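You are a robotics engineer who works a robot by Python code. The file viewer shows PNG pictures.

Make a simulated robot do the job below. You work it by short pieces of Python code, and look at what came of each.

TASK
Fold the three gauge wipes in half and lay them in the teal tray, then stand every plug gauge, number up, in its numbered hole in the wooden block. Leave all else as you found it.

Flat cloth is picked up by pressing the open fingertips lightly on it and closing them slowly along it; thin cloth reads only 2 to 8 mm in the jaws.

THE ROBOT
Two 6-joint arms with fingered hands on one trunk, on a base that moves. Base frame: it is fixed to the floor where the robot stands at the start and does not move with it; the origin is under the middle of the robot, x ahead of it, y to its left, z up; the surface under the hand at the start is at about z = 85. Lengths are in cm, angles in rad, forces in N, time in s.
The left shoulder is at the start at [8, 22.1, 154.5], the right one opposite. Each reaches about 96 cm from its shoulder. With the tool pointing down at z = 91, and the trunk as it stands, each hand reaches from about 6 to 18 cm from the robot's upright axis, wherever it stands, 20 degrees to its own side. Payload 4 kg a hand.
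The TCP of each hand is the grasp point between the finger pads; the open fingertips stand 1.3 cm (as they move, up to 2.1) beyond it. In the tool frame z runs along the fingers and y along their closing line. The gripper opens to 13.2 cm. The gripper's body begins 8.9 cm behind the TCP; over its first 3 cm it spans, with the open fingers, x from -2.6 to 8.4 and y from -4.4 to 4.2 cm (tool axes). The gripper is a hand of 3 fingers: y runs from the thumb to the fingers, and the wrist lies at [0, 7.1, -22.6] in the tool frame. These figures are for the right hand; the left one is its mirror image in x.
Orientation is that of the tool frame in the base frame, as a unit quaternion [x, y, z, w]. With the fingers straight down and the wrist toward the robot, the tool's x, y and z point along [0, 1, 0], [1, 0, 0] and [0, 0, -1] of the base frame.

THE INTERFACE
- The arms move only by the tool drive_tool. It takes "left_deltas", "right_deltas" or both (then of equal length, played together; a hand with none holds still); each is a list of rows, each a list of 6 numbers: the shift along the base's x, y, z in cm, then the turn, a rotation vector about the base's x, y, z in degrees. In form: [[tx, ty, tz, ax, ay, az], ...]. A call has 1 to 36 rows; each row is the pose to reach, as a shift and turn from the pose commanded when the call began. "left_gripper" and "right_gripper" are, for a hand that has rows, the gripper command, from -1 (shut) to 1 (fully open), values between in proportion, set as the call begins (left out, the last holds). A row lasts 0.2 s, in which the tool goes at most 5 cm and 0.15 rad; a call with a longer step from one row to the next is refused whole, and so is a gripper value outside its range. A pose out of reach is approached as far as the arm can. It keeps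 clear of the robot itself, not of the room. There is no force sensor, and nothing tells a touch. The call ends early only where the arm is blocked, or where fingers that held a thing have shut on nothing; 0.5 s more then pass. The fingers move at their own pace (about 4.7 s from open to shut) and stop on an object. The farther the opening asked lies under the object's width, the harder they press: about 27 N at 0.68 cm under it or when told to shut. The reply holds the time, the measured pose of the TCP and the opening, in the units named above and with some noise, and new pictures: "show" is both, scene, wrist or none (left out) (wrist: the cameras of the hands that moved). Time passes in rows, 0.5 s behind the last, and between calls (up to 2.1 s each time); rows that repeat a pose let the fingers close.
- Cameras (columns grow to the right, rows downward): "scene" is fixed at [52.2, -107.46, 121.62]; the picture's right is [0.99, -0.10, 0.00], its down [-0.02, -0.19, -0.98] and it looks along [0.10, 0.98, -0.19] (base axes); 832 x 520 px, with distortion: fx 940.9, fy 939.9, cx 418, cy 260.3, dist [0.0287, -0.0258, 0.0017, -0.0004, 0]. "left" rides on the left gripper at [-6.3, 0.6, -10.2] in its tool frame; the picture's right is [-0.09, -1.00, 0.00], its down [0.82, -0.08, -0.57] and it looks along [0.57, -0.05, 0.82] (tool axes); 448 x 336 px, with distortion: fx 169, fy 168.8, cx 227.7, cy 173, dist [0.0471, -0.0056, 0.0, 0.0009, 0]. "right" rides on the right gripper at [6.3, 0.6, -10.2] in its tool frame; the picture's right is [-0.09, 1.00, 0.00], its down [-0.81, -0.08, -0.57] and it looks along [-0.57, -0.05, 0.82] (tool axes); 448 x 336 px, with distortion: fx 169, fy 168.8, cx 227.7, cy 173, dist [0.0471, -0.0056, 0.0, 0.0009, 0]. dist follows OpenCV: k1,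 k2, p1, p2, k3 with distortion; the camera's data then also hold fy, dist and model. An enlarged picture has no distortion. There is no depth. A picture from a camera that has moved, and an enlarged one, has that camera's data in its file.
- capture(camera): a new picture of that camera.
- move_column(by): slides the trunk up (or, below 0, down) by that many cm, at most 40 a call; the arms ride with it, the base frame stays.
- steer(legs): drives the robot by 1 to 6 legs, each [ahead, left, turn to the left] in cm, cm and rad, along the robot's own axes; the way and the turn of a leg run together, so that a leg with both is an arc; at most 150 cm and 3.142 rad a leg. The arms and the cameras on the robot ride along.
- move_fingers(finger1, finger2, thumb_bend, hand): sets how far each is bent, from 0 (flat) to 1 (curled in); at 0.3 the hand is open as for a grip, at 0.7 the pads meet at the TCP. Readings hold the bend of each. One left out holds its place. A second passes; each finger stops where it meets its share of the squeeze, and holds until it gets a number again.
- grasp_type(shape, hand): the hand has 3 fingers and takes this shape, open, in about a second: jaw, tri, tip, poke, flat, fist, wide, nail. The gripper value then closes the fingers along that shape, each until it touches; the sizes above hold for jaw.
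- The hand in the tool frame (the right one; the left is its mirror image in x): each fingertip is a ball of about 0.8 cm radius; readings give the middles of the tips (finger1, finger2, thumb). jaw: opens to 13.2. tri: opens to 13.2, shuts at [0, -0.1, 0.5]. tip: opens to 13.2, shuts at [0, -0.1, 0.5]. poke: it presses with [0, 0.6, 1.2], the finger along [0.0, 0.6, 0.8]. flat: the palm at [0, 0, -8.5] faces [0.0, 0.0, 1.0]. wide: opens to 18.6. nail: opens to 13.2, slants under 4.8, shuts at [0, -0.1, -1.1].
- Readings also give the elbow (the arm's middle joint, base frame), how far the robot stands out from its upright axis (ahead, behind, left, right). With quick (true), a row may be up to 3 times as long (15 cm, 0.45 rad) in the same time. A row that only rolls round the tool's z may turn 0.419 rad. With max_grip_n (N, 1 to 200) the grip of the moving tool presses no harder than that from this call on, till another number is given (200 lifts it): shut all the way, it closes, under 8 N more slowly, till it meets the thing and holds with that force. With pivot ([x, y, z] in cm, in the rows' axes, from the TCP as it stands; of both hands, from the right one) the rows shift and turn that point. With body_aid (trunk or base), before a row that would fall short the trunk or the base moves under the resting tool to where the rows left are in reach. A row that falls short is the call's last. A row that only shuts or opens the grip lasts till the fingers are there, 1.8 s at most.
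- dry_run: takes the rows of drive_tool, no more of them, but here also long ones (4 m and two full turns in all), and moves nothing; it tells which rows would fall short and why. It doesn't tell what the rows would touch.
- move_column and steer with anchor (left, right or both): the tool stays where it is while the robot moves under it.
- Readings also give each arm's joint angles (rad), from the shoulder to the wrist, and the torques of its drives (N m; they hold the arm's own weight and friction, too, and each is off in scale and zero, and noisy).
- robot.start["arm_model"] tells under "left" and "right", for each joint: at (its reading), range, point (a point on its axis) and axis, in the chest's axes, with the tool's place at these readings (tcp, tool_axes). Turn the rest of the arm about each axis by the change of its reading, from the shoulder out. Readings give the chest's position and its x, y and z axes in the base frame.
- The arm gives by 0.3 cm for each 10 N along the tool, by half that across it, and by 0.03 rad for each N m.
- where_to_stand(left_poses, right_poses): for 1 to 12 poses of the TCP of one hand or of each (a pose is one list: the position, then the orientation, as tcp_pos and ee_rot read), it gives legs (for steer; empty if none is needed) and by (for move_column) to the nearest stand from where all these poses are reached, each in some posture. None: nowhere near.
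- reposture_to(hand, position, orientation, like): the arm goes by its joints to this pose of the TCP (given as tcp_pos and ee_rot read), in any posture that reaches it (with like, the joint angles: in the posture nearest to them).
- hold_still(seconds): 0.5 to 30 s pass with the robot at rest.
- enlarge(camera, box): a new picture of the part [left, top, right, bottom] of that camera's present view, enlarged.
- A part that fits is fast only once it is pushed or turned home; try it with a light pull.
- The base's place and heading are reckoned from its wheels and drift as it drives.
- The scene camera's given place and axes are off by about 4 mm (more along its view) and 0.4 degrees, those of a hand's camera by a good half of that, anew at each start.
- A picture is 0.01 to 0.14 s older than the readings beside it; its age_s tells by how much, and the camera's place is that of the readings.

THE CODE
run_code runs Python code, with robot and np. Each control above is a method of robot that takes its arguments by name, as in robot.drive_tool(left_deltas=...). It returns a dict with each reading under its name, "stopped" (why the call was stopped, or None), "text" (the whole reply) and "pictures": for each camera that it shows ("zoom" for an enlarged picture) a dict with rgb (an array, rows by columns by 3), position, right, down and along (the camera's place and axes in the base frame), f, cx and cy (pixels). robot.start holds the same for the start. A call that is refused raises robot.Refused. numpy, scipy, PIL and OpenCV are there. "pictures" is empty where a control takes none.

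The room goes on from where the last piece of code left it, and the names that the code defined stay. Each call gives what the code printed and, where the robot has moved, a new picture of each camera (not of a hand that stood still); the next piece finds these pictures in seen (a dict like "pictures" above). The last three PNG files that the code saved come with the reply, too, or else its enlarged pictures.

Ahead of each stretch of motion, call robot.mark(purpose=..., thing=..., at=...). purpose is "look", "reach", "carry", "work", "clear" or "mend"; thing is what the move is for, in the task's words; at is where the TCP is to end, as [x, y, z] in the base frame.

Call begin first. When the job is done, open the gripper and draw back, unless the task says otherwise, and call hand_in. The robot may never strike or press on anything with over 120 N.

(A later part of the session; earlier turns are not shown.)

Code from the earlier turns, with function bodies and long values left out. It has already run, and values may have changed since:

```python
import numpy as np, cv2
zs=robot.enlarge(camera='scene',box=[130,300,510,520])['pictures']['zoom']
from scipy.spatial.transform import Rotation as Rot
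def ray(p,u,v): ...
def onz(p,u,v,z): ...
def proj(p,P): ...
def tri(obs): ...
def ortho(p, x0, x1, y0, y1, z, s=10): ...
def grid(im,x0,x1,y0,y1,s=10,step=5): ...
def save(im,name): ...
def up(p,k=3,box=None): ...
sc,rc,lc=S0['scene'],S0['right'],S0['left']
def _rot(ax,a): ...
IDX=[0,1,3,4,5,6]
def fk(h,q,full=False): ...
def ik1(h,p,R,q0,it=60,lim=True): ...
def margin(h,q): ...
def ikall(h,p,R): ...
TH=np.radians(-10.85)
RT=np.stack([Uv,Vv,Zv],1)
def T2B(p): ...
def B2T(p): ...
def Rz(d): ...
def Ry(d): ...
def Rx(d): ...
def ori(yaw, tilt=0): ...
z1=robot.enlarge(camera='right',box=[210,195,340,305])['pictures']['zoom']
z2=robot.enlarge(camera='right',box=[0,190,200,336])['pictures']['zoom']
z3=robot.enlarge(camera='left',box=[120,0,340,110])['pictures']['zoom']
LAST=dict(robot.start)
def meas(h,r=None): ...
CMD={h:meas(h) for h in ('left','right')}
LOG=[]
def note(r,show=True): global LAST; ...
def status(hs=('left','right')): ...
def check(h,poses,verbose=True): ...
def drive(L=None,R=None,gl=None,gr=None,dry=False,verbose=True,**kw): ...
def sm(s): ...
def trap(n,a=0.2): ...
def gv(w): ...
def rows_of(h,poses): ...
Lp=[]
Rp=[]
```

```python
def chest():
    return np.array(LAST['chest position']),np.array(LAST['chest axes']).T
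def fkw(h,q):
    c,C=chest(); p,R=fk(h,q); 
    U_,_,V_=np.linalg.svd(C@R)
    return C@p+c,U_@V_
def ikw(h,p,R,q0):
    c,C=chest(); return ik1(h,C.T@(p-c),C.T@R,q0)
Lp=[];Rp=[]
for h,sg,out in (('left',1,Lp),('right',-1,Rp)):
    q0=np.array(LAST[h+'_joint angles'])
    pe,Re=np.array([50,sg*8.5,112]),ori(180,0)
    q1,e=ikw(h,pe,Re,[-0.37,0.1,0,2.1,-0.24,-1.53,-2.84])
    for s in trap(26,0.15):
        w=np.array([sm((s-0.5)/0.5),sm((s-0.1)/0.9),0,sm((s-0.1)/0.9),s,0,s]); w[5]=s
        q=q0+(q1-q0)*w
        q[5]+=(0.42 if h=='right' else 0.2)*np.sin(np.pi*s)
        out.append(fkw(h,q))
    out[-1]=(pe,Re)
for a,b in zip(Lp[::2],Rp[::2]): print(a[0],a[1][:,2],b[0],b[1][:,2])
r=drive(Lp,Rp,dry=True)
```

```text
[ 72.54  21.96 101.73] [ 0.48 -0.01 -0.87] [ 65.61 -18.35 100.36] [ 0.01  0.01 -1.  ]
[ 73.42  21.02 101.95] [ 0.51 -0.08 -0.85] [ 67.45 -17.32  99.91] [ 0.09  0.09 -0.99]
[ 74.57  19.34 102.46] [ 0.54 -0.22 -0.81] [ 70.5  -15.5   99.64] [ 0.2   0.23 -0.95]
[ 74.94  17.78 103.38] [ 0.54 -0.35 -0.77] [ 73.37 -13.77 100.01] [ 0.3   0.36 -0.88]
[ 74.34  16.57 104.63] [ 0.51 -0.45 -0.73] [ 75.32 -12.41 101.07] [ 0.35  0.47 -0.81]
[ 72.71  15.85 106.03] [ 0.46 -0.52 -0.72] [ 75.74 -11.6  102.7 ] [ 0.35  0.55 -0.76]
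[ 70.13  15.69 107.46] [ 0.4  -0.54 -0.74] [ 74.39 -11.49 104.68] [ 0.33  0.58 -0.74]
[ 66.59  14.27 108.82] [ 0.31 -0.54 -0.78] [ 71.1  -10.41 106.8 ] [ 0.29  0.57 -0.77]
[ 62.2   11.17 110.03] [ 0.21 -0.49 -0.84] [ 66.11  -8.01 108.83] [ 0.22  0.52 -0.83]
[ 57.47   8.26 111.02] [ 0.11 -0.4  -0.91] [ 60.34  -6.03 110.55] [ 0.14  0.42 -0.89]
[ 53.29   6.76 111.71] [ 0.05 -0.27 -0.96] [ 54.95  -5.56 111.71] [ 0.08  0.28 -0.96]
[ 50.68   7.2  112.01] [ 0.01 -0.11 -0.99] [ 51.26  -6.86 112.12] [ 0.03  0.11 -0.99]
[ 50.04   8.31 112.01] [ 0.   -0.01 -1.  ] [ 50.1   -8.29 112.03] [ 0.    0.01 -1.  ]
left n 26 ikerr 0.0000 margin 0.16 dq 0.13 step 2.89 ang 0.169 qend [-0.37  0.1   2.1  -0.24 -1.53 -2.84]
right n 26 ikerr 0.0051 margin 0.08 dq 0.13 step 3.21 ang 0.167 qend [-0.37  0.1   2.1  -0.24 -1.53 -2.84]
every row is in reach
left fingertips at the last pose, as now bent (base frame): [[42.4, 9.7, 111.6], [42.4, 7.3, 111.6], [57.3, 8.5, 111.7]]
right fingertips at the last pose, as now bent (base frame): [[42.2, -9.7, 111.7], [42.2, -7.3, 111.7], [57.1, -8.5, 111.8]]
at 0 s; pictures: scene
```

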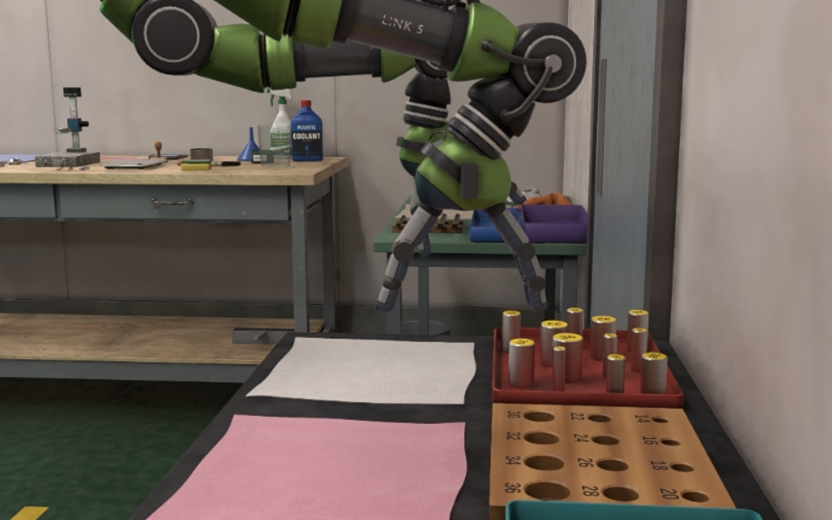

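```python
Lp=[];Rp=[]
for h,sg,out in (('left',1,Lp),('right',-1,Rp)):
    q0=np.array(LAST[h+'_joint angles'])
    pe,Re=np.array([50,sg*8.5,112]),ori(180,0)
    q1,e=ikw(h,pe,Re,[-0.37,0.1,0,2.1,-0.24,-1.53,-2.84])
    for s in trap(30,0.15):
        w=np.array([sm((s-0.5)/0.5),sm((s-0.1)/0.9),0,sm((s-0.1)/0.9),s,s,s])
        q=q0+(q1-q0)*w
        q[5]+=(0.2 if h=='right' else 0.0)*np.sin(np.pi*s)
        p,R=fkw(h,q)
        y0=CMD[h][0][1]; p[1]=y0+(sg*8.5-y0)*sm((s-0.45)/0.55)
        out.append((p,R))
    out[-1]=(pe,Re)
for a,b in zip(Lp[::3],Rp[::3]): print(a[0],a[1][:,2],a[0]+a[1]@[0,7.1,-22.6],b[0],b[1][:,2],b[0]+b[1]@[0,7.1,-22.6])
r=drive(Lp,Rp,dry=True)
```

```text
[ 72.45  22.12 101.71] [ 0.48 -0.01 -0.88] [ 67.79  22.21 124.94] [ 65.48 -18.43 100.4 ] [ 0.01  0.01 -1.  ] [ 72.4  -18.52 123.05]
[ 72.71  22.12 101.81] [ 0.49 -0.11 -0.87] [ 67.79  23.52 124.94] [ 67.01 -18.43 100.03] [ 0.07  0.11 -0.99] [ 72.4  -19.9  123.05]
[ 72.41  22.12 102.22] [ 0.45 -0.29 -0.84] [ 67.41  25.71 125.09] [ 69.3  -18.43  99.9 ] [ 0.14  0.3  -0.94] [ 72.23 -22.22 123.1 ]
[ 71.    22.12 103.28] [ 0.4  -0.43 -0.81] [ 65.79  27.41 125.78] [ 71.05 -18.43 100.46] [ 0.19  0.45 -0.87] [ 71.23 -24.1  123.46]
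[ 68.38  22.12 104.81] [ 0.31 -0.52 -0.8 ] [ 62.93  28.35 127.  ] [ 71.09 -18.43 101.88] [ 0.19  0.54 -0.82] [ 68.75 -25.22 124.46]
[ 64.66  21.16 106.58] [ 0.22 -0.54 -0.81] [ 58.98  27.45 128.71] [ 68.71 -17.73 104.09] [ 0.16  0.57 -0.81] [ 64.34 -24.67 126.31]
[ 59.81  17.8  108.41] [ 0.1  -0.5  -0.86] [ 54.23  23.56 130.7 ] [ 63.65 -15.28 106.76] [ 0.09  0.52 -0.85] [ 58.09 -21.63 128.89]
[ 54.62  13.51 110.08] [ 0.   -0.38 -0.92] [ 49.01  18.09 132.63] [ 57.26 -12.15 109.39] [ 0.02  0.4  -0.92] [ 50.97 -17.26 131.65]
[ 50.79   9.89 111.37] [-0.03 -0.2  -0.98] [ 44.59  12.52 134.09] [ 51.96  -9.51 111.35] [ 0.    0.21 -0.98] [ 45.09 -12.51 133.82]
[ 49.91   8.54 111.95] [-0.01 -0.03 -1.  ] [ 42.95   9.03 134.59] [ 50.07  -8.53 111.99] [ 0.    0.04 -1.  ] [ 42.96  -9.09 134.58]
left n 30 ikerr 0.0000 margin 0.16 dq 0.12 step 2.34 ang 0.152 qend [-0.37  0.1   2.1  -0.24 -1.53 -2.84]
right n 30 ikerr 0.0109 margin 0.02 dq 0.13 step 2.56 ang 0.151 qend [-0.37  0.1   2.1  -0.24 -1.53 -2.84]
right hand would fall short: row 1 (row 1: joint 5 at its end (1 is at the shoulder); short by 0.4 cm and 0.017 rad; another posture of the arm reaches the last pose; with body_aid the robot looks for a place from which the rows are in reach)
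left fingertips at the last pose, as now bent (base frame): [[42.4, 9.7, 111.6], [42.4, 7.3, 111.6], [57.3, 8.5, 111.7]]
right fingertips at the last pose, as now bent (base frame): [[42.2, -9.7, 111.7], [42.2, -7.3, 111.7], [57.1, -8.5, 111.8]]
at 0 s; pictures: scene
```

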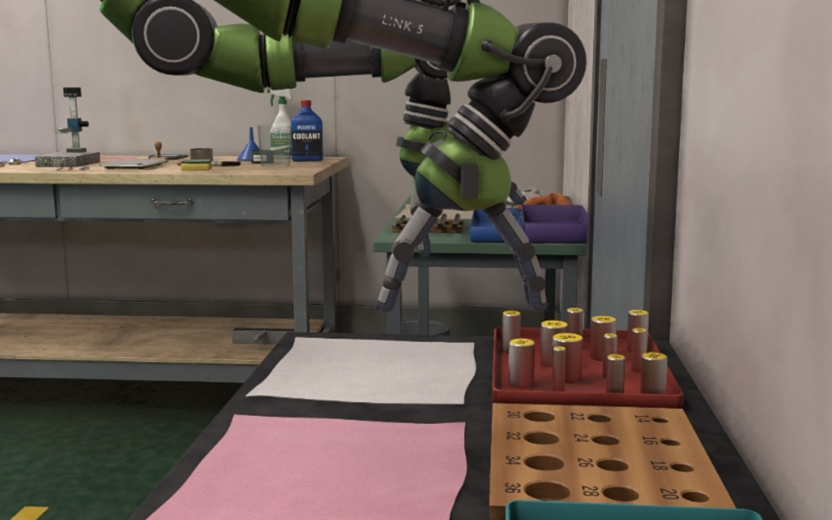

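```python
Lp=[];Rp=[]
for h,sg,out in (('left',1,Lp),('right',-1,Rp)):
    q0=np.array(LAST[h+'_joint angles'])
    pe,Re=np.array([50,sg*8.5,112]),ori(180,0)
    q1,e=ikw(h,pe,Re,[-0.37,0.1,0,2.1,-0.24,-1.53,-2.84])
    off=CMD[h][0]-fkw(h,q0)[0]
    for s in trap(32,0.15):
        w=np.array([sm((s-0.5)/0.5),sm((s-0.1)/0.9),0,sm((s-0.1)/0.9),s,s,s])
        q=q0+(q1-q0)*w
        q[5]+=(0.2*np.sin(np.pi*s)+0.035*(1-s) if h=='right' else 0.0)
        p,R=fkw(h,q); p=p+off*(1-s)
        y0=CMD[h][0][1]; p[1]=y0+(sg*8.5-y0)*sm((s-0.45)/0.55)
        out.append((p,R))
    out[-1]=(pe,Re)
r=drive(Lp,Rp,dry=True)
if 'every row is in reach' in r['text']:
    robot.mark(purpose='reach',thing='white gauge wipe',at=[59.5,16.0,86.8])
    r=drive(Lp,Rp,gl=gv(6),gr=gv(6))
    print(r['text'])
```

```text
left n 32 ikerr 0.0000 margin 0.16 dq 0.12 step 2.22 ang 0.143 qend [-0.37  0.1   2.1  -0.24 -1.53 -2.84]
right n 32 ikerr 0.0019 margin 0.16 dq 0.20 step 2.43 ang 0.141 qend [-0.37  0.1   2.1  -0.24 -1.53 -2.84]
every row is in reach
left fingertips at the last pose, as now bent (base frame): [[42.4, 9.7, 111.6], [42.4, 7.3, 111.6], [57.3, 8.5, 111.7]]
right fingertips at the last pose, as now bent (base frame): [[42.2, -9.7, 111.7], [42.2, -7.3, 111.7], [57.1, -8.5, 111.8]]
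t 7.5 stopped None base [-0.19, 0.18, 0.001] chest [0.31, -0.0, 154.51] out [57.0, 29.0, 31.0, 31.0]
  left T [ 47.41  17.75 112.12] err [-0.1  -0.01  0.12] rot err [ 0.13  0.19 -0.16] gap 5.96 q [-0.38  0.1   2.11 -0.24 -1.54 -2.85]
     tips [[-1.18, 3.82, 0.53], [1.2, 3.76, 0.51], [0.02, -3.87, 0.41]] tq [ 1.48 10.24  6.78 -0.11  0.31 -0.14]
  right T [ 50.38   0.99 112.21] err [-0.32 -0.07  0.21] rot err [-0.19  0.13  0.08] gap 6.0 q [-0.38  0.09  2.12 -0.24 -1.55 -2.85]
     tips [[1.15, 3.81, 0.5], [-1.22, 3.76, 0.47], [0.05, -3.97, 0.4]] tq [-0.28  9.13  8.04 -0.4   0.45  0.07]
clock: 7.5
left_tcp_pos: [49.9, 8.51, 112.12]
left_ee_rot: [-0.706, 0.708, 0.002, 0.0]
left_finger_gap: 5.96
left_shape: jaw
left_bend: [0.52, 0.52, 0.52]
left_fingertips: [[-1.18, 3.82, 0.53], [1.2, 3.76, 0.51], [0.02, -3.87, 0.41]]
left_joint angles: [-0.375, 0.098, 0.0, 2.108, -0.239, -1.545, -2.845]
left_joint torques: [1.48, 10.24, -1.02, 6.78, -0.11, 0.31, -0.14]
left_elbow: [14.9, 19.4, 117.6]
right_tcp_pos: [49.67, -8.51, 112.21]
right_ee_rot: [0.708, -0.707, 0.0, 0.002]
right_finger_gap: 6.0
right_shape: jaw
right_bend: [0.52, 0.52, 0.52]
right_fingertips: [[1.15, 3.81, 0.5], [-1.22, 3.76, 0.47], [0.05, -3.97, 0.4]]
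right_joint angles: [-0.377, 0.094, 0.0, 2.115, -0.239, -1.55, -2.845]
right_joint torques: [-0.28, 9.13, -0.42, 8.04, -0.4, 0.45, 0.07]
right_elbow: [14.8, -19.4, 117.5]
left joints allow a turn about the tool's z of: [0.175, -1.047]
right joints allow a turn about the tool's z of: [1.047, -0.175]
trunk travel left (down, up): [-79.8, 4.2]
robot x, y, heading: [-0.19, 0.18, 0.001]
stands out: [57.0, 29.0, 31.0, 31.0]
chest position: [0.31, -0.0, 154.51]
chest axes: [[1.0, 0.0, -0.002], [0.0, 1.0, 0.0], [0.002, 0.0, 1.0]]
at 8 s; pictures: scene, right, left
```

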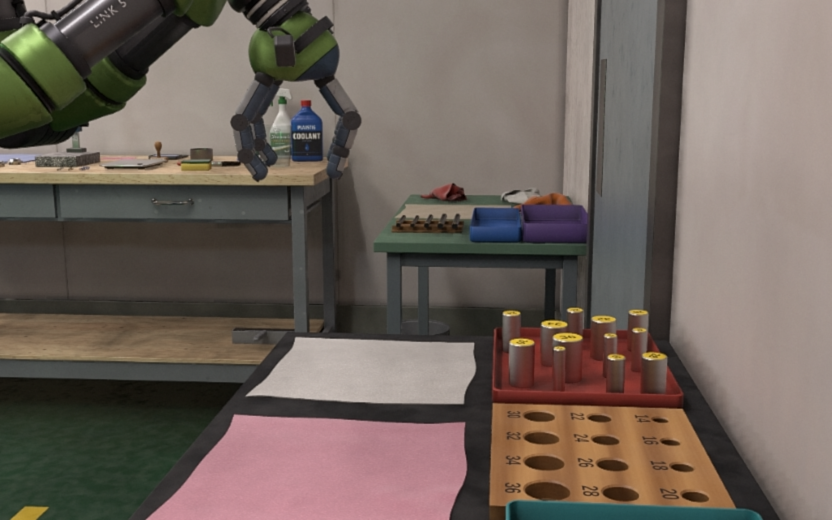

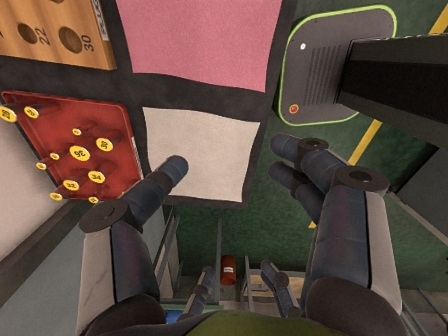

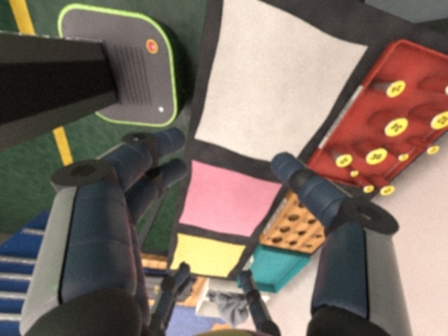

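```python
P1=dict(seen)
print(P1.keys())
za=robot.enlarge(camera='left',box=[110,150,330,336])['pictures']['zoom']
save(up(P1['right'],3),'a.png');save(up(P1['left'],3),'b.png');save(up(za,2),'c.png')
```

```text
dict_keys(['scene', 'right', 'left'])
at 8 s; pictures: a.png, b.png, c.png
```

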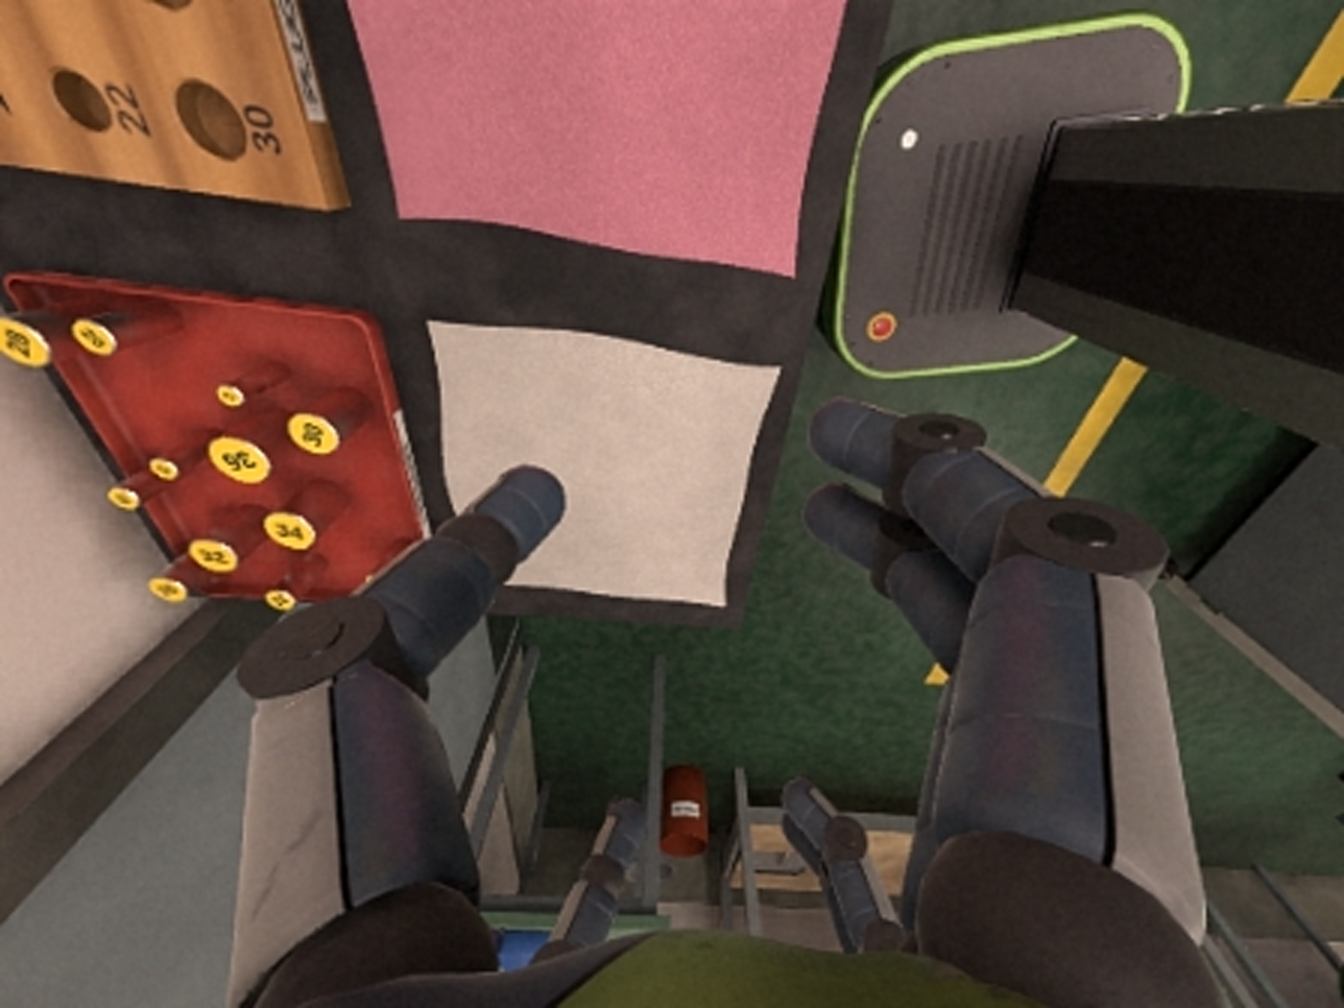

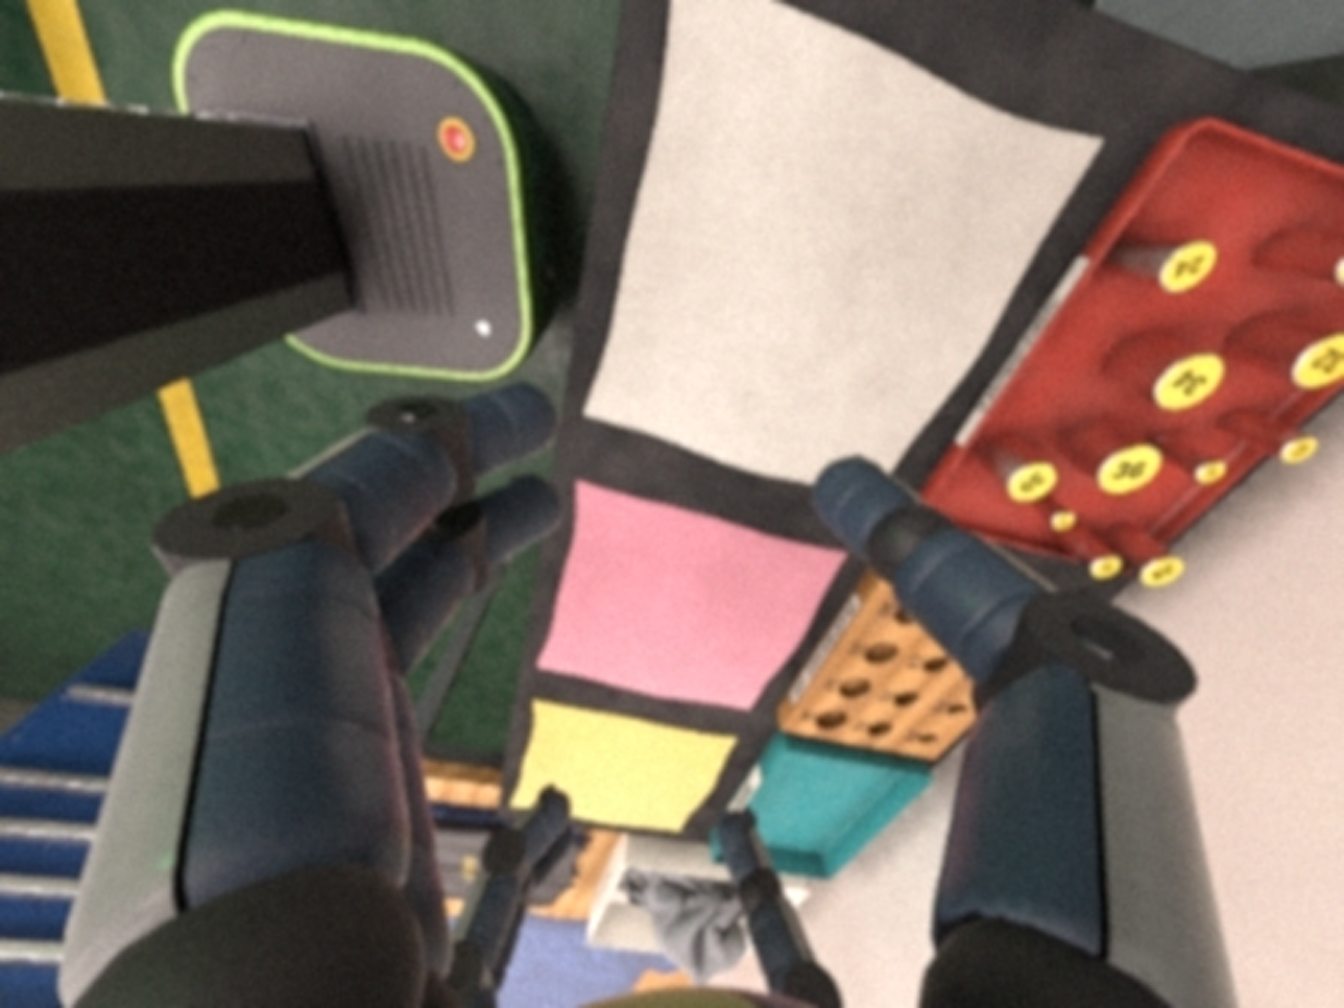

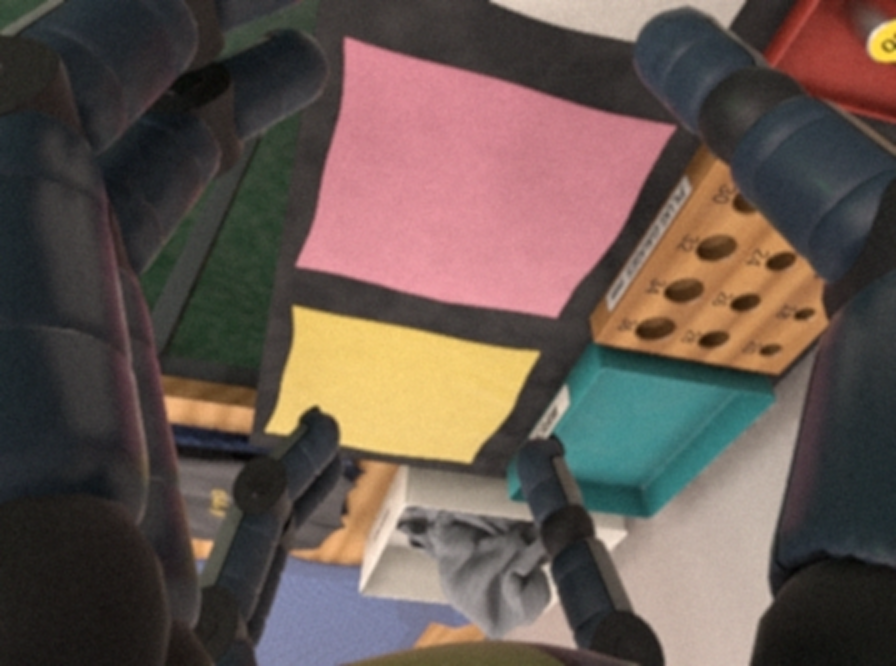

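```python
def u3(p,a,b,k=3): return (p,(a+0.5)/k-0.5,(b+0.5)/k-0.5)
def ptri(nm,obs):
    P,e=tri(obs); print(nm,'B',P,'T',B2T(P),e); return P
R1,L1=P1['right'],P1['left']
ptri('red button',[u3(R1,881,326),u3(L1,456,139)])
ptri('white button',[u3(R1,909,139),u3(L1,483,328)])
for z in (25,30): print([onz(*u3(R1,a,b),z) for a,b in [(843,250),(960,377),(1040,28),(1190,80),(865,365)]])
ptri('white near right',[u3(R1,781,367),u3(L1,582,413),(zs,252,240)])
ptri('white far right',[u3(R1,427,321),(zs,731,257)])
ptri('white far left',[u3(L1,1105,138),(zs,753,124),(lc,299,70)])
ptri('white near left',[u3(R1,725,606),(zs,361,112)])
ptri('pink near left',[u3(R1,795,277),u3(L1,577,479),(rc,4,25.5)])
ptri('pink far left',[u3(R1,399,219),u3(L1,846,551),u3(rc,702,199)])
ptri('pink far right',[u3(za,557,317,2),u3(rc,654,614)])
ptri('pink near right',[u3(za,297,266,2),u3(rc,268,583)])
ptri('yellow far left',[u3(za,541,352,2),u3(rc,653,672)])
ptri('yellow far right',[u3(za,472,463,2),u3(rc,634,825)])
print('yellow near',B2T(onz(*u3(za,294,306,2),85.1)),B2T(onz(*u3(za,264,433,2),85.1)))
ptri('teal far right rim',[u3(za,648,516,2),u3(z1,535,588,2)])
ptri('teal near right rim',[u3(za,511,499,2),u3(z1,155,574,2)])
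ptri('white bin corner',[u3(za,627,535,2),u3(z1,490,622,2)])
ptri('white bin corner2',[u3(za,385,497,2),u3(rc,572,885)])
print('leg foot',B2T(onz(*u3(za,240,140,2),0)))
for z in (60,70,75,80): print(z,B2T(onz(*u3(za,165,400,2),z)),B2T(onz(*u3(za,255,410,2),z)),B2T(onz(z2,290/2,322/2,z)))
```

```text
red button B [14.15 13.55 23.19] T [11.34 15.97 23.19] [0.18, 0.18]
white button B [ 14.44 -13.79  24.34] T [ 16.78 -10.83  24.34] [0.08, 0.08]
[array([23.07, -0.06, 25.  ]), array([-1.36, 24.17, 25.  ]), array([ -0.53, -23.8 ,  25.  ]), array([-22.89, -15.93,  25.  ]), array([16.98, 19.96, 25.  ])]
[array([24.4 , -0.81, 30.  ]), array([ 1.22, 22.17, 30.  ]), array([  2.01, -23.34,  30.  ]), array([-19.2 , -15.87,  30.  ]), array([18.62, 18.18, 30.  ])]
white near right B [42.83 -1.81 84.93] T [42.4   6.28 84.93] [0.05, 0.06, 0.09]
white far right B [67.61 -7.22 84.98] T [67.76  5.64 84.98] [0.1, 0.1]
white far left B [72.68 17.1  85.05] T [68.16 30.48 85.05] [0.44, 0.14, 0.44]
white near left B [48.01 22.25 85.  ] T [42.96 30.89 85.  ] [0.03, 0.03]
pink near left B [42.09 -7.9  84.94] T [42.82  0.16 84.94] [0.1, 0.13, 0.14]
pink far left B [ 66.83 -13.31  85.03] T [68.14 -0.49 85.03] [0.1, 0.15, 0.22]
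pink far right B [ 61.81 -36.55  86.08] T [ 67.59 -24.26  86.08] [0.04, 0.04]
pink near right B [ 37.41 -32.09  85.45] T [ 42.78 -24.47  85.45] [0.13, 0.13]
yellow far left B [ 61.07 -42.09  86.36] T [ 67.91 -29.84  86.36] [0.0, 0.0]
yellow far right B [ 56.23 -65.39  86.39] T [ 67.53 -53.63  86.39] [0.34, 0.34]
yellow near [ 43.15 -31.19  85.1 ] [ 42.59 -57.06  85.1 ]
teal far right rim B [ 79.01 -72.07  88.81] T [ 91.16 -55.91  88.81] [0.22, 0.22]
teal near right rim B [ 60.86 -65.91  89.98] T [ 72.18 -53.27  89.98] [0.27, 0.27]
white bin corner B [ 77.31 -76.74  88.94] T [ 90.37 -60.81  88.94] [0.57, 0.57]
white bin corner2 B [ 45.53 -84.15  83.71] T [ 60.55 -74.08  83.71] [0.21, 0.21]
leg foot [ 15.96 -91.78   0.  ]
60 [  21.36 -104.36   60.  ] [  38.02 -103.21   60.  ] [ -10.23 -101.03   60.  ]
70 [ 25.27 -83.77  70.  ] [ 39.25 -82.8   70.  ] [  5.18 -80.81  70.  ]
75 [ 27.23 -73.47  75.  ] [ 39.87 -72.59  75.  ] [ 12.88 -70.7   75.  ]
80 [ 29.18 -63.17  80.  ] [ 40.49 -62.39  80.  ] [ 20.58 -60.59  80.  ]
at 8 s; pictures: none, as the robot has not moved
```

```python
def sync(hs=('left','right')):
    for h in hs: CMD[h]=meas(h)
def goto(u,v,head=TH,**kw):
    x,y,a=LAST['robot x, y, heading']; t=T2B([u,v,0])[:2]-[x,y]
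    d=head-a; m=a+d/2; k=1 if abs(d)<1e-4 else np.sin(d/2)/(d/2)
    leg=[float((t[0]*np.cos(m)+t[1]*np.sin(m))/k),float((-t[0]*np.sin(m)+t[1]*np.cos(m))/k),float(d)]
    print('leg',leg)
    r=robot.steer(legs=[leg],**kw); note(r,False); sync(); status()
    print('base T',B2T([*r['robot x, y, heading'][:2],0]),np.degrees(r['robot x, y, heading'][2]))
    return r
def column(by,**kw):
    r=robot.move_column(by=by,**kw); note(r,False); sync(); status(); return r
r=goto(10,18.2)
if not r['stopped']:
    r=column(-14.5)
```

```text
leg [11.908530047769533, 17.031583994292273, -0.19036822384138474]
t 10.1 stopped None base [13.85, 16.15, -0.196] chest [13.62, 15.9, 154.51] out [57.0, 29.0, 31.0, 32.0]
  left T [ 59.98  26.44 112.17] err [0. 0. 0.] rot err [0. 0. 0.] gap 5.96 q [-0.38  0.1   2.11 -0.24 -1.55 -2.85]
     tips [[-1.18, 3.82, 0.53], [1.2, 3.76, 0.51], [0.02, -3.87, 0.41]] tq [ 1.68 11.21  6.49 -0.08  0.41 -0.08]
  right T [ 59.7    9.48 112.23] err [0. 0. 0.] rot err [0. 0. 0.] gap 6.0 q [-0.38  0.09  2.12 -0.24 -1.55 -2.85]
     tips [[1.15, 3.81, 0.5], [-1.22, 3.76, 0.47], [0.05, -3.97, 0.4]] tq [-0.15 10.91  7.1  -0.03  0.45  0.07]
base T [10.56 18.47  0.  ] -11.229972784564136
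t 12.2 stopped None base [13.85, 16.15, -0.196] chest [13.76, 15.96, 139.98] out [57.0, 29.0, 31.0, 31.0]
  left T [60.08 26.47 97.72] err [0. 0. 0.] rot err [0. 0. 0.] gap 5.96 q [-0.38  0.1   2.11 -0.24 -1.55 -2.85]
     tips [[-1.18, 3.82, 0.53], [1.2, 3.76, 0.51], [0.02, -3.87, 0.41]] tq [ 1.47 11.    6.7  -0.05  0.33 -0.11]
  right T [59.81  9.51 97.83] err [0. 0. 0.] rot err [0. 0. 0.] gap 6.0 q [-0.38  0.1   2.12 -0.24 -1.55 -2.85]
     tips [[1.15, 3.81, 0.5], [-1.22, 3.76, 0.47], [0.05, -3.97, 0.4]] tq [ 0.15 10.86  7.88 -0.24  0.36  0.  ]
at 12 s; pictures: scene, right, left
```

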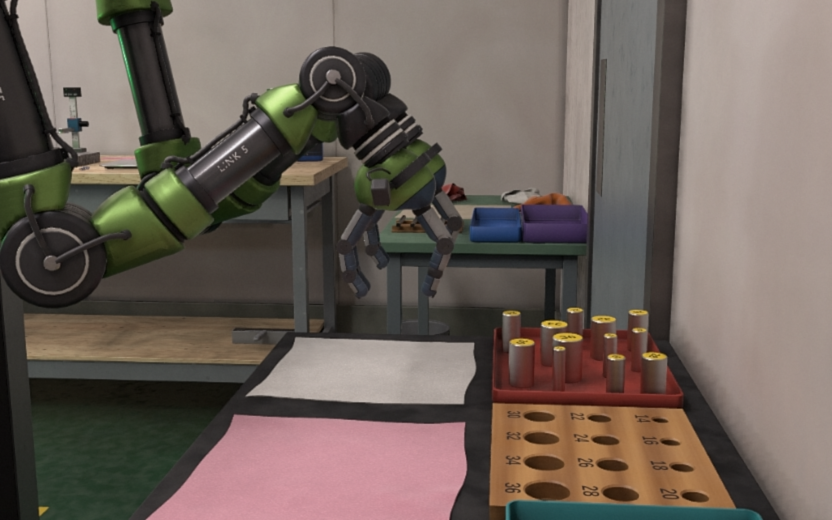

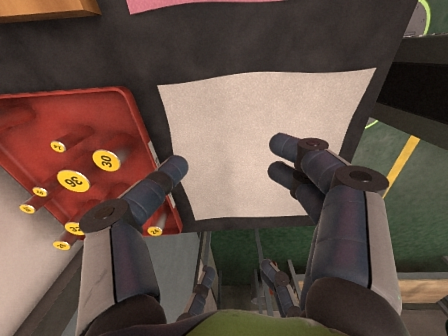

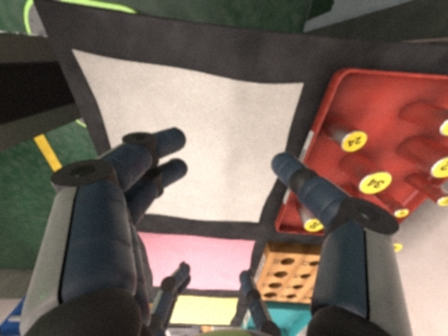

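```python
def orthoT(p,u0,u1,v0,v1,z,s=20,g=5):
    us=u1-np.arange(int((u1-u0)*s))/s; vs=v1-np.arange(int((v1-v0)*s))/s
    U,V=np.meshgrid(us,vs,indexing='ij')
    P=np.stack([U.ravel(),V.ravel(),np.full(U.size,z)],1)@RT.T
    uv=proj(p,P)
    c=(P-np.array(p['position'])); c/=np.linalg.norm(c,axis=1)[:,None]
    uv[(c@np.array(p['along']))<0.45]=-100
    uv=uv.reshape(U.shape+(2,)).astype(np.float32)
    im=cv2.remap(np.ascontiguousarray(p['rgb']),uv[...,0],uv[...,1],cv2.INTER_CUBIC)
    return grid(im,u0,u1,v0,v1,s,g) if g else im
P2=dict(seen)
B=(38,74,0,36)
save(np.hstack([orthoT(P2['left'],*B,85.05),orthoT(P2['right'],*B,85.05)]),'a.png')
```

```text
at 12 s; pictures: a.png
```

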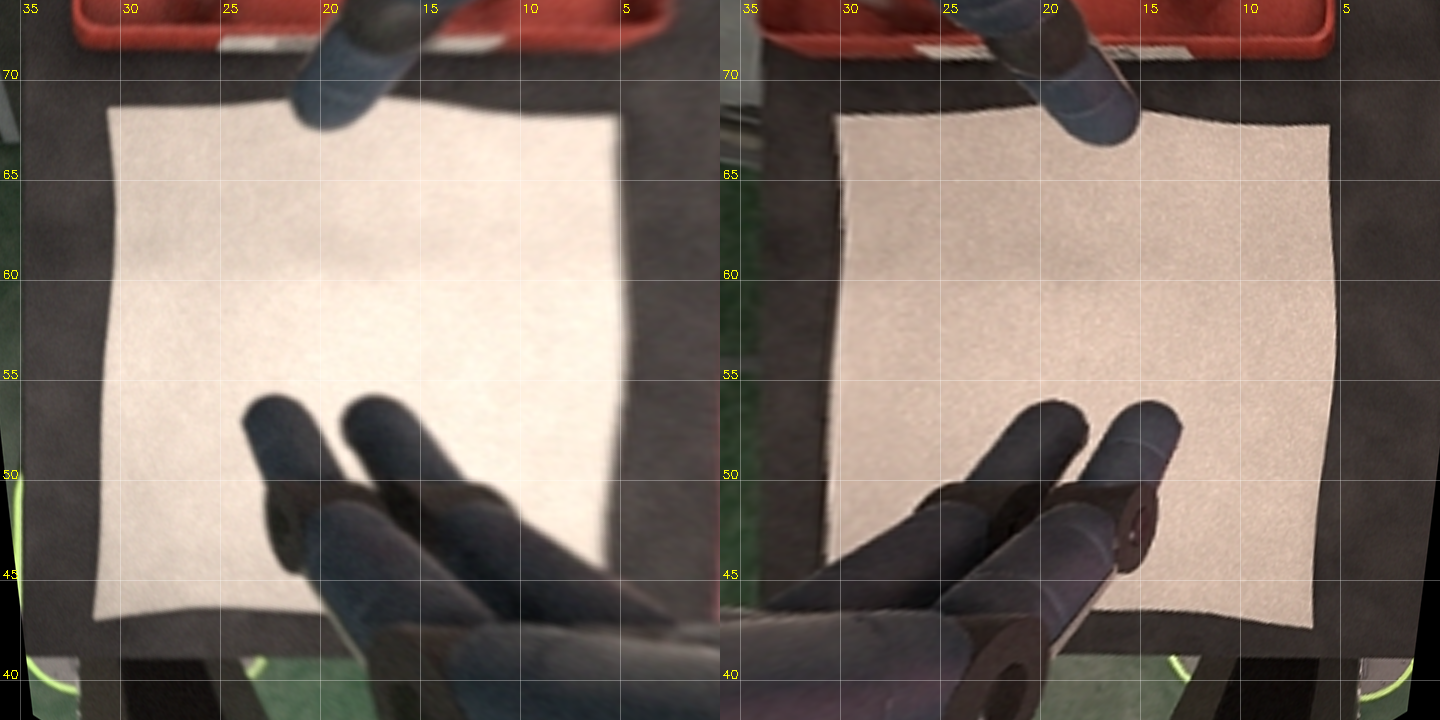

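```python
def oT(yaw,tilt=0): return RT@ori(yaw,tilt)
def slerp(Ra,Rb,s): return Rot.from_rotvec(Rot.from_matrix(Rb@Ra.T).as_rotvec()*s).as_matrix()@Ra
def descend(h,tgt,R,zs,lead=0.75):
    p0,Ra=CMD[h]; a=B2T(p0); out=[]; n=len(zs)
    for i,f in enumerate(zs):
        s=sm(min(1,(i+1)/(n*lead)))
        p=a+(np.array(tgt)-a)*np.array([s,s,f])
        out.append((T2B(p),slerp(Ra,R,s)))
    return out
fr=[0.06,0.2,0.38,0.56,0.72,0.84,0.92,0.96,0.985,1,1]
Lp=descend('left',[56.0,26.4,86.3],oT(180),fr,0.65);Rp=descend('right',[55.6,9.4,86.3],oT(180),fr,0.65)
check('left',Lp);check('right',Rp)
r=drive(Lp,Rp)
zz=robot.enlarge(camera='scene',box=[300,300,460,400])
```

```text
left n 11 ikerr 0.0000 margin 0.20 dq 0.06 step 2.22 ang 0.002 qend [-0.42 -0.1   1.97 -0.28 -1.23 -2.71]
right n 11 ikerr 0.0000 margin 0.20 dq 0.06 step 2.25 ang 0.001 qend [-0.41 -0.11  1.98 -0.27 -1.23 -2.73]
t 14.5 stopped None base [13.85, 16.15, -0.196] chest [13.52, 16.01, 140.05] out [53.0, 29.0, 32.0, 32.0]
  left T [55.9  26.4  86.44] err [-0.1   0.    0.14] rot err [ 0.22  0.26 -0.35] gap 5.93 q [-0.42 -0.1   1.98 -0.28 -1.24 -2.72]
     tips [[-1.23, 3.69, 0.44], [1.13, 3.7, 0.54], [0.02, -3.87, 0.41]] tq [ 1.96  5.8   5.51  0.28  0.21 -0.06]
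  right T [55.53  9.43 86.47] err [-0.07  0.03  0.17] rot err [-0.09  0.07 -0.18] gap 6.03 q [-0.42 -0.12  1.99 -0.28 -1.24 -2.72]
     tips [[1.15, 3.81, 0.5], [-1.22, 3.76, 0.47], [0.05, -3.97, 0.4]] tq [-0.03  4.53  4.72  0.22  0.12  0.06]
at 15 s; pictures: scene, right, left, 026_zoom.png
```

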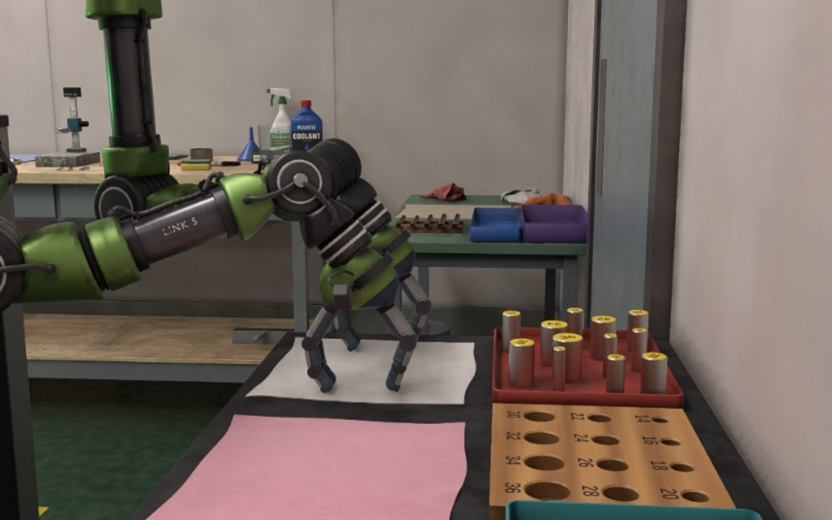

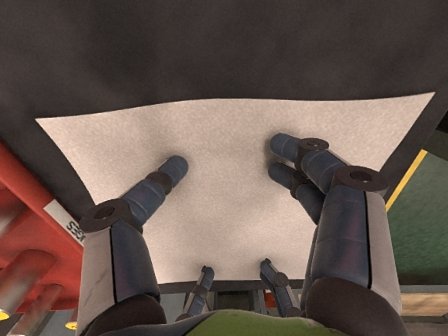

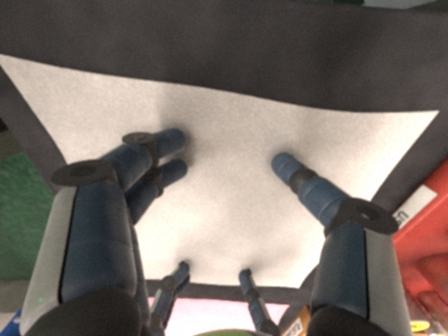

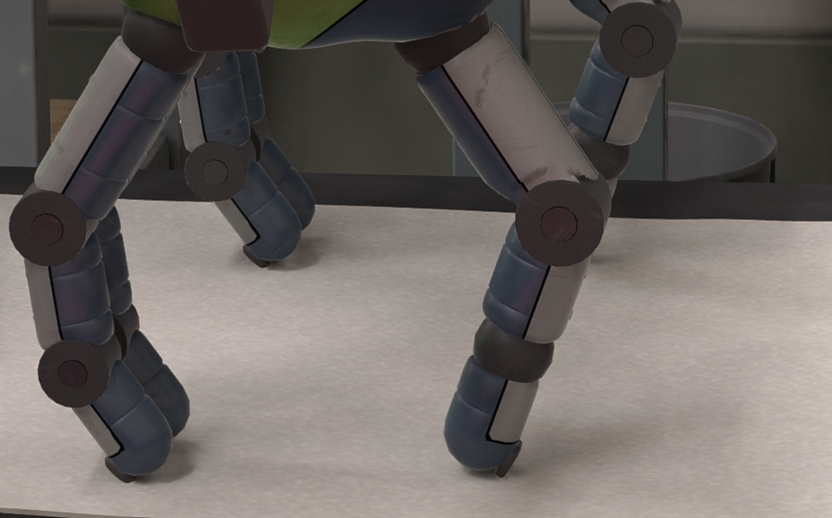

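```python
robot.mark(purpose='work',thing='white gauge wipe',at=T2B([55.8,17.9,86.2]).tolist())
def shift(h,d,n=1,R=None):
    p0,Ra=CMD[h]; return [(p0+T2B(d)*(i+1)/n,Ra if R is None else slerp(Ra,R,(i+1)/n)) for i in range(n)]
Lp=shift('left',[0,0,-0.12])*3;Rp=shift('right',[0,0,-0.12])*3
r=drive(Lp,Rp,gl=-1,gr=-1)
print(r['left_bend'],r['right_bend'])
zz=robot.enlarge(camera='scene',box=[240,280,480,430])
```

```text
t 15.7 stopped None base [13.84, 16.15, -0.196] chest [13.41, 16.02, 140.03] out [52.0, 29.0, 32.0, 32.0]
  left T [55.9  26.42 86.47] err [-0.1   0.02  0.29] rot err [ 0.23  0.1  -0.02] gap 4.51 q [-0.42 -0.1   1.98 -0.29 -1.24 -2.71]
     tips [[-1.23, 3.69, 0.44], [1.24, 3.17, 0.46], [-0.02, -2.74, 0.39]] tq [1.75 4.89 4.62 0.21 0.3  0.13]
  right T [55.51  9.44 86.5 ] err [-0.09  0.04  0.32] rot err [-0.1   0.23 -0.02] gap 4.71 q [-0.42 -0.11  1.99 -0.28 -1.24 -2.73]
     tips [[1.22, 3.75, 0.48], [-1.09, 3.71, 0.53], [0.04, -2.74, 0.33]] tq [0.1  4.14 4.61 0.09 0.46 0.07]
[0.52, 0.55, 0.59] [0.52, 0.52, 0.59]
at 16 s; pictures: scene, right, left, 029_zoom.png
```

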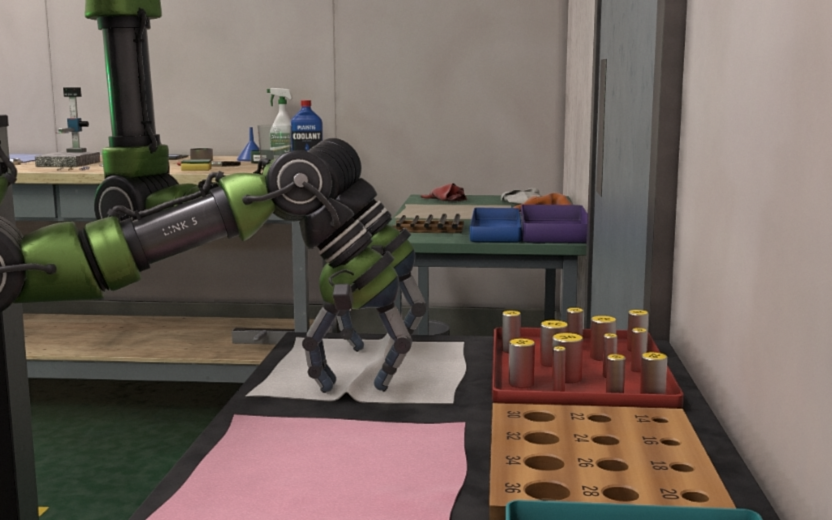

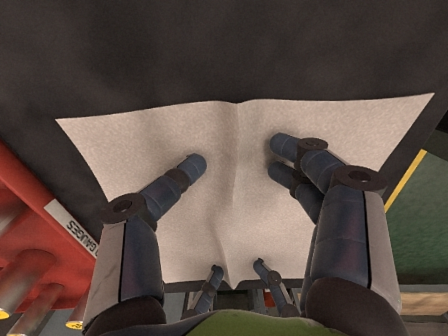

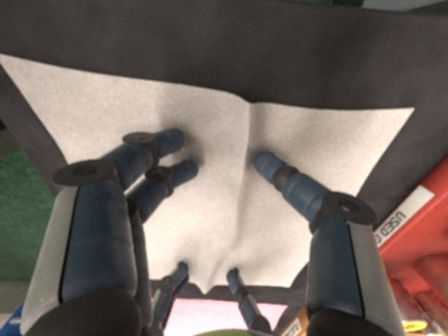

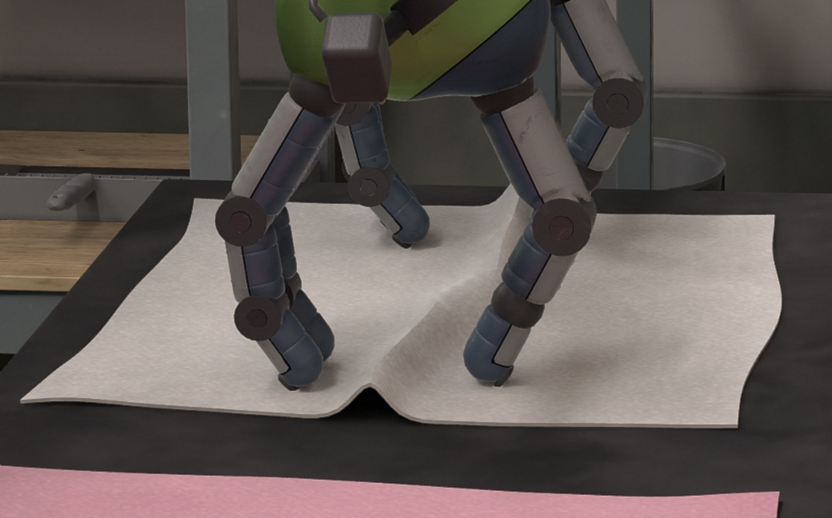

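```python
r=robot.capture(camera='right'); print(r['text'])
print(r.keys())
```

```text
taken
dict_keys(['stopped', 'text', 'taken', 'pictures'])
at 16 s; pictures: none, as the robot has not moved
```

```python
Lp=shift('left',[0,0,0.18])*8;Rp=shift('right',[0,0,0.18])*8
r=drive(Lp,Rp,gl=-1,gr=-1)
print(r['left_bend'],r['right_bend'])
zz=robot.enlarge(camera='scene',box=[240,280,480,430])
```

```text
t 18.3 stopped None base [13.84, 16.15, -0.196] chest [13.51, 16.02, 140.02] out [51.0, 29.0, 32.0, 32.0]
  left T [55.9  26.44 86.43] err [-0.1   0.04  0.07] rot err [ 0.18 -0.15 -0.02] gap 0.62 q [-0.43 -0.11  1.98 -0.29 -1.24 -2.71]
     tips [[-1.22, 1.17, 0.31], [1.23, 0.5, 0.28], [0.0, 0.63, -0.4]] tq [ 2.17  5.96  6.23 -0.21  0.21 -0.13]
  right T [55.45  9.46 86.36] err [-0.15  0.06  0.  ] rot err [-0.16 -0.02 -0.18] gap 1.22 q [-0.42 -0.12  1.99 -0.28 -1.23 -2.72]
     tips [[1.24, 2.36, 0.31], [-1.19, 2.48, 0.29], [-0.09, 1.34, -0.42]] tq [ 0.16  7.    6.17 -0.55  0.57 -0.05]
[0.68, 0.72, 0.81] [0.61, 0.61, 0.74]
at 19 s; pictures: scene, right, left, 033_zoom.png
```

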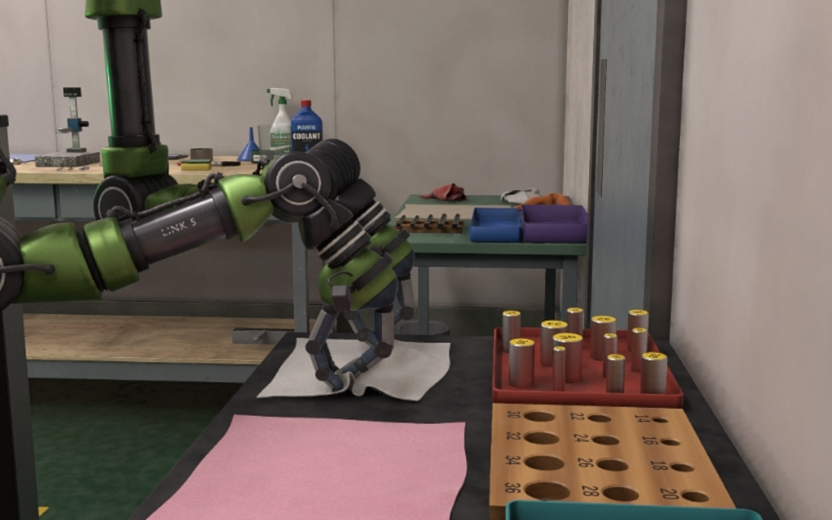

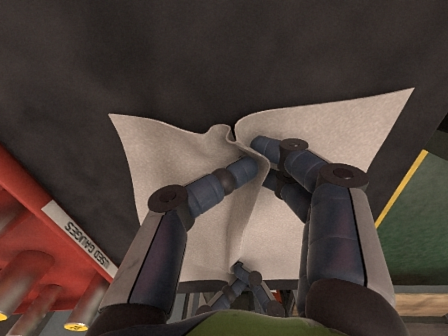

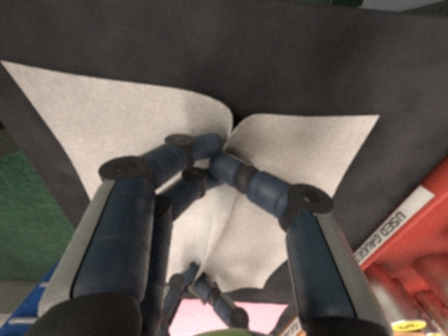

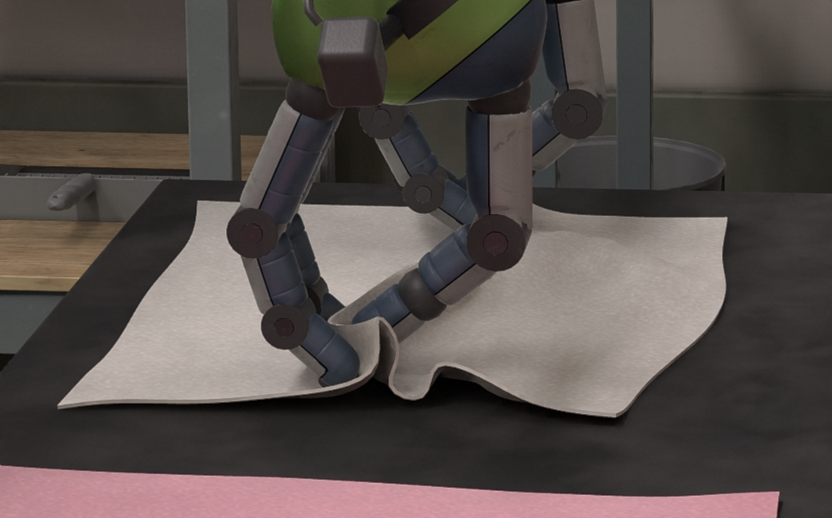

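```python
def line(h,tgt,n,R=None,a=0.3):
    p0,Ra=CMD[h]; t=T2B(tgt)
    return [(p0+(t-p0)*s,Ra if R is None else slerp(Ra,R,s)) for s in trap(n,a)]
robot.mark(purpose='work',thing='white gauge wipe',at=T2B([57,17.9,101]).tolist())
Lp=line('left',[56.5,26.4,101],14);Rp=line('right',[57.3,9.4,101],14)
check('left',Lp);check('right',Rp)
r=drive(Lp,Rp)
print(r['left_bend'],r['right_bend'])
zz=robot.enlarge(camera='scene',box=[220,220,520,410])
```

```text
left n 14 ikerr 0.0000 margin 0.16 dq 0.04 step 1.49 ang 0.000 qend [-0.41  0.08  2.24 -0.26 -1.66 -2.84]
right n 14 ikerr 0.0000 margin 0.14 dq 0.04 step 1.50 ang 0.000 qend [-0.39  0.1   2.22 -0.24 -1.65 -2.86]
t 21.9 stopped None base [13.84, 16.15, -0.196] chest [13.69, 15.97, 140.02] out [52.0, 29.0, 32.0, 32.0]
  left T [ 56.44  26.43 100.94] err [-0.06  0.03 -0.06] rot err [ 0.18 -0.15 -0.02] gap 0.25 q [-0.42  0.07  2.26 -0.28 -1.67 -2.84]
     tips [[-1.22, 1.17, 0.31], [1.24, 0.31, 0.31], [-0.03, 0.57, -0.18]] tq [ 1.9   9.69  6.42 -0.02  0.3  -0.13]
  right T [ 57.29   9.41 100.88] err [-0.01  0.01 -0.12] rot err [-0.07 -0.09 -0.18] gap 1.15 q [-0.4   0.08  2.24 -0.26 -1.66 -2.85]
     tips [[1.24, 2.31, 0.43], [-1.22, 2.29, 0.27], [0.02, 1.26, -0.4]] tq [-0.51  9.77  7.61 -0.15  0.36 -0.01]
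[0.69, 0.72, 0.79] [0.61, 0.61, 0.73]
at 23 s; pictures: scene, right, left, 036_zoom.png
```

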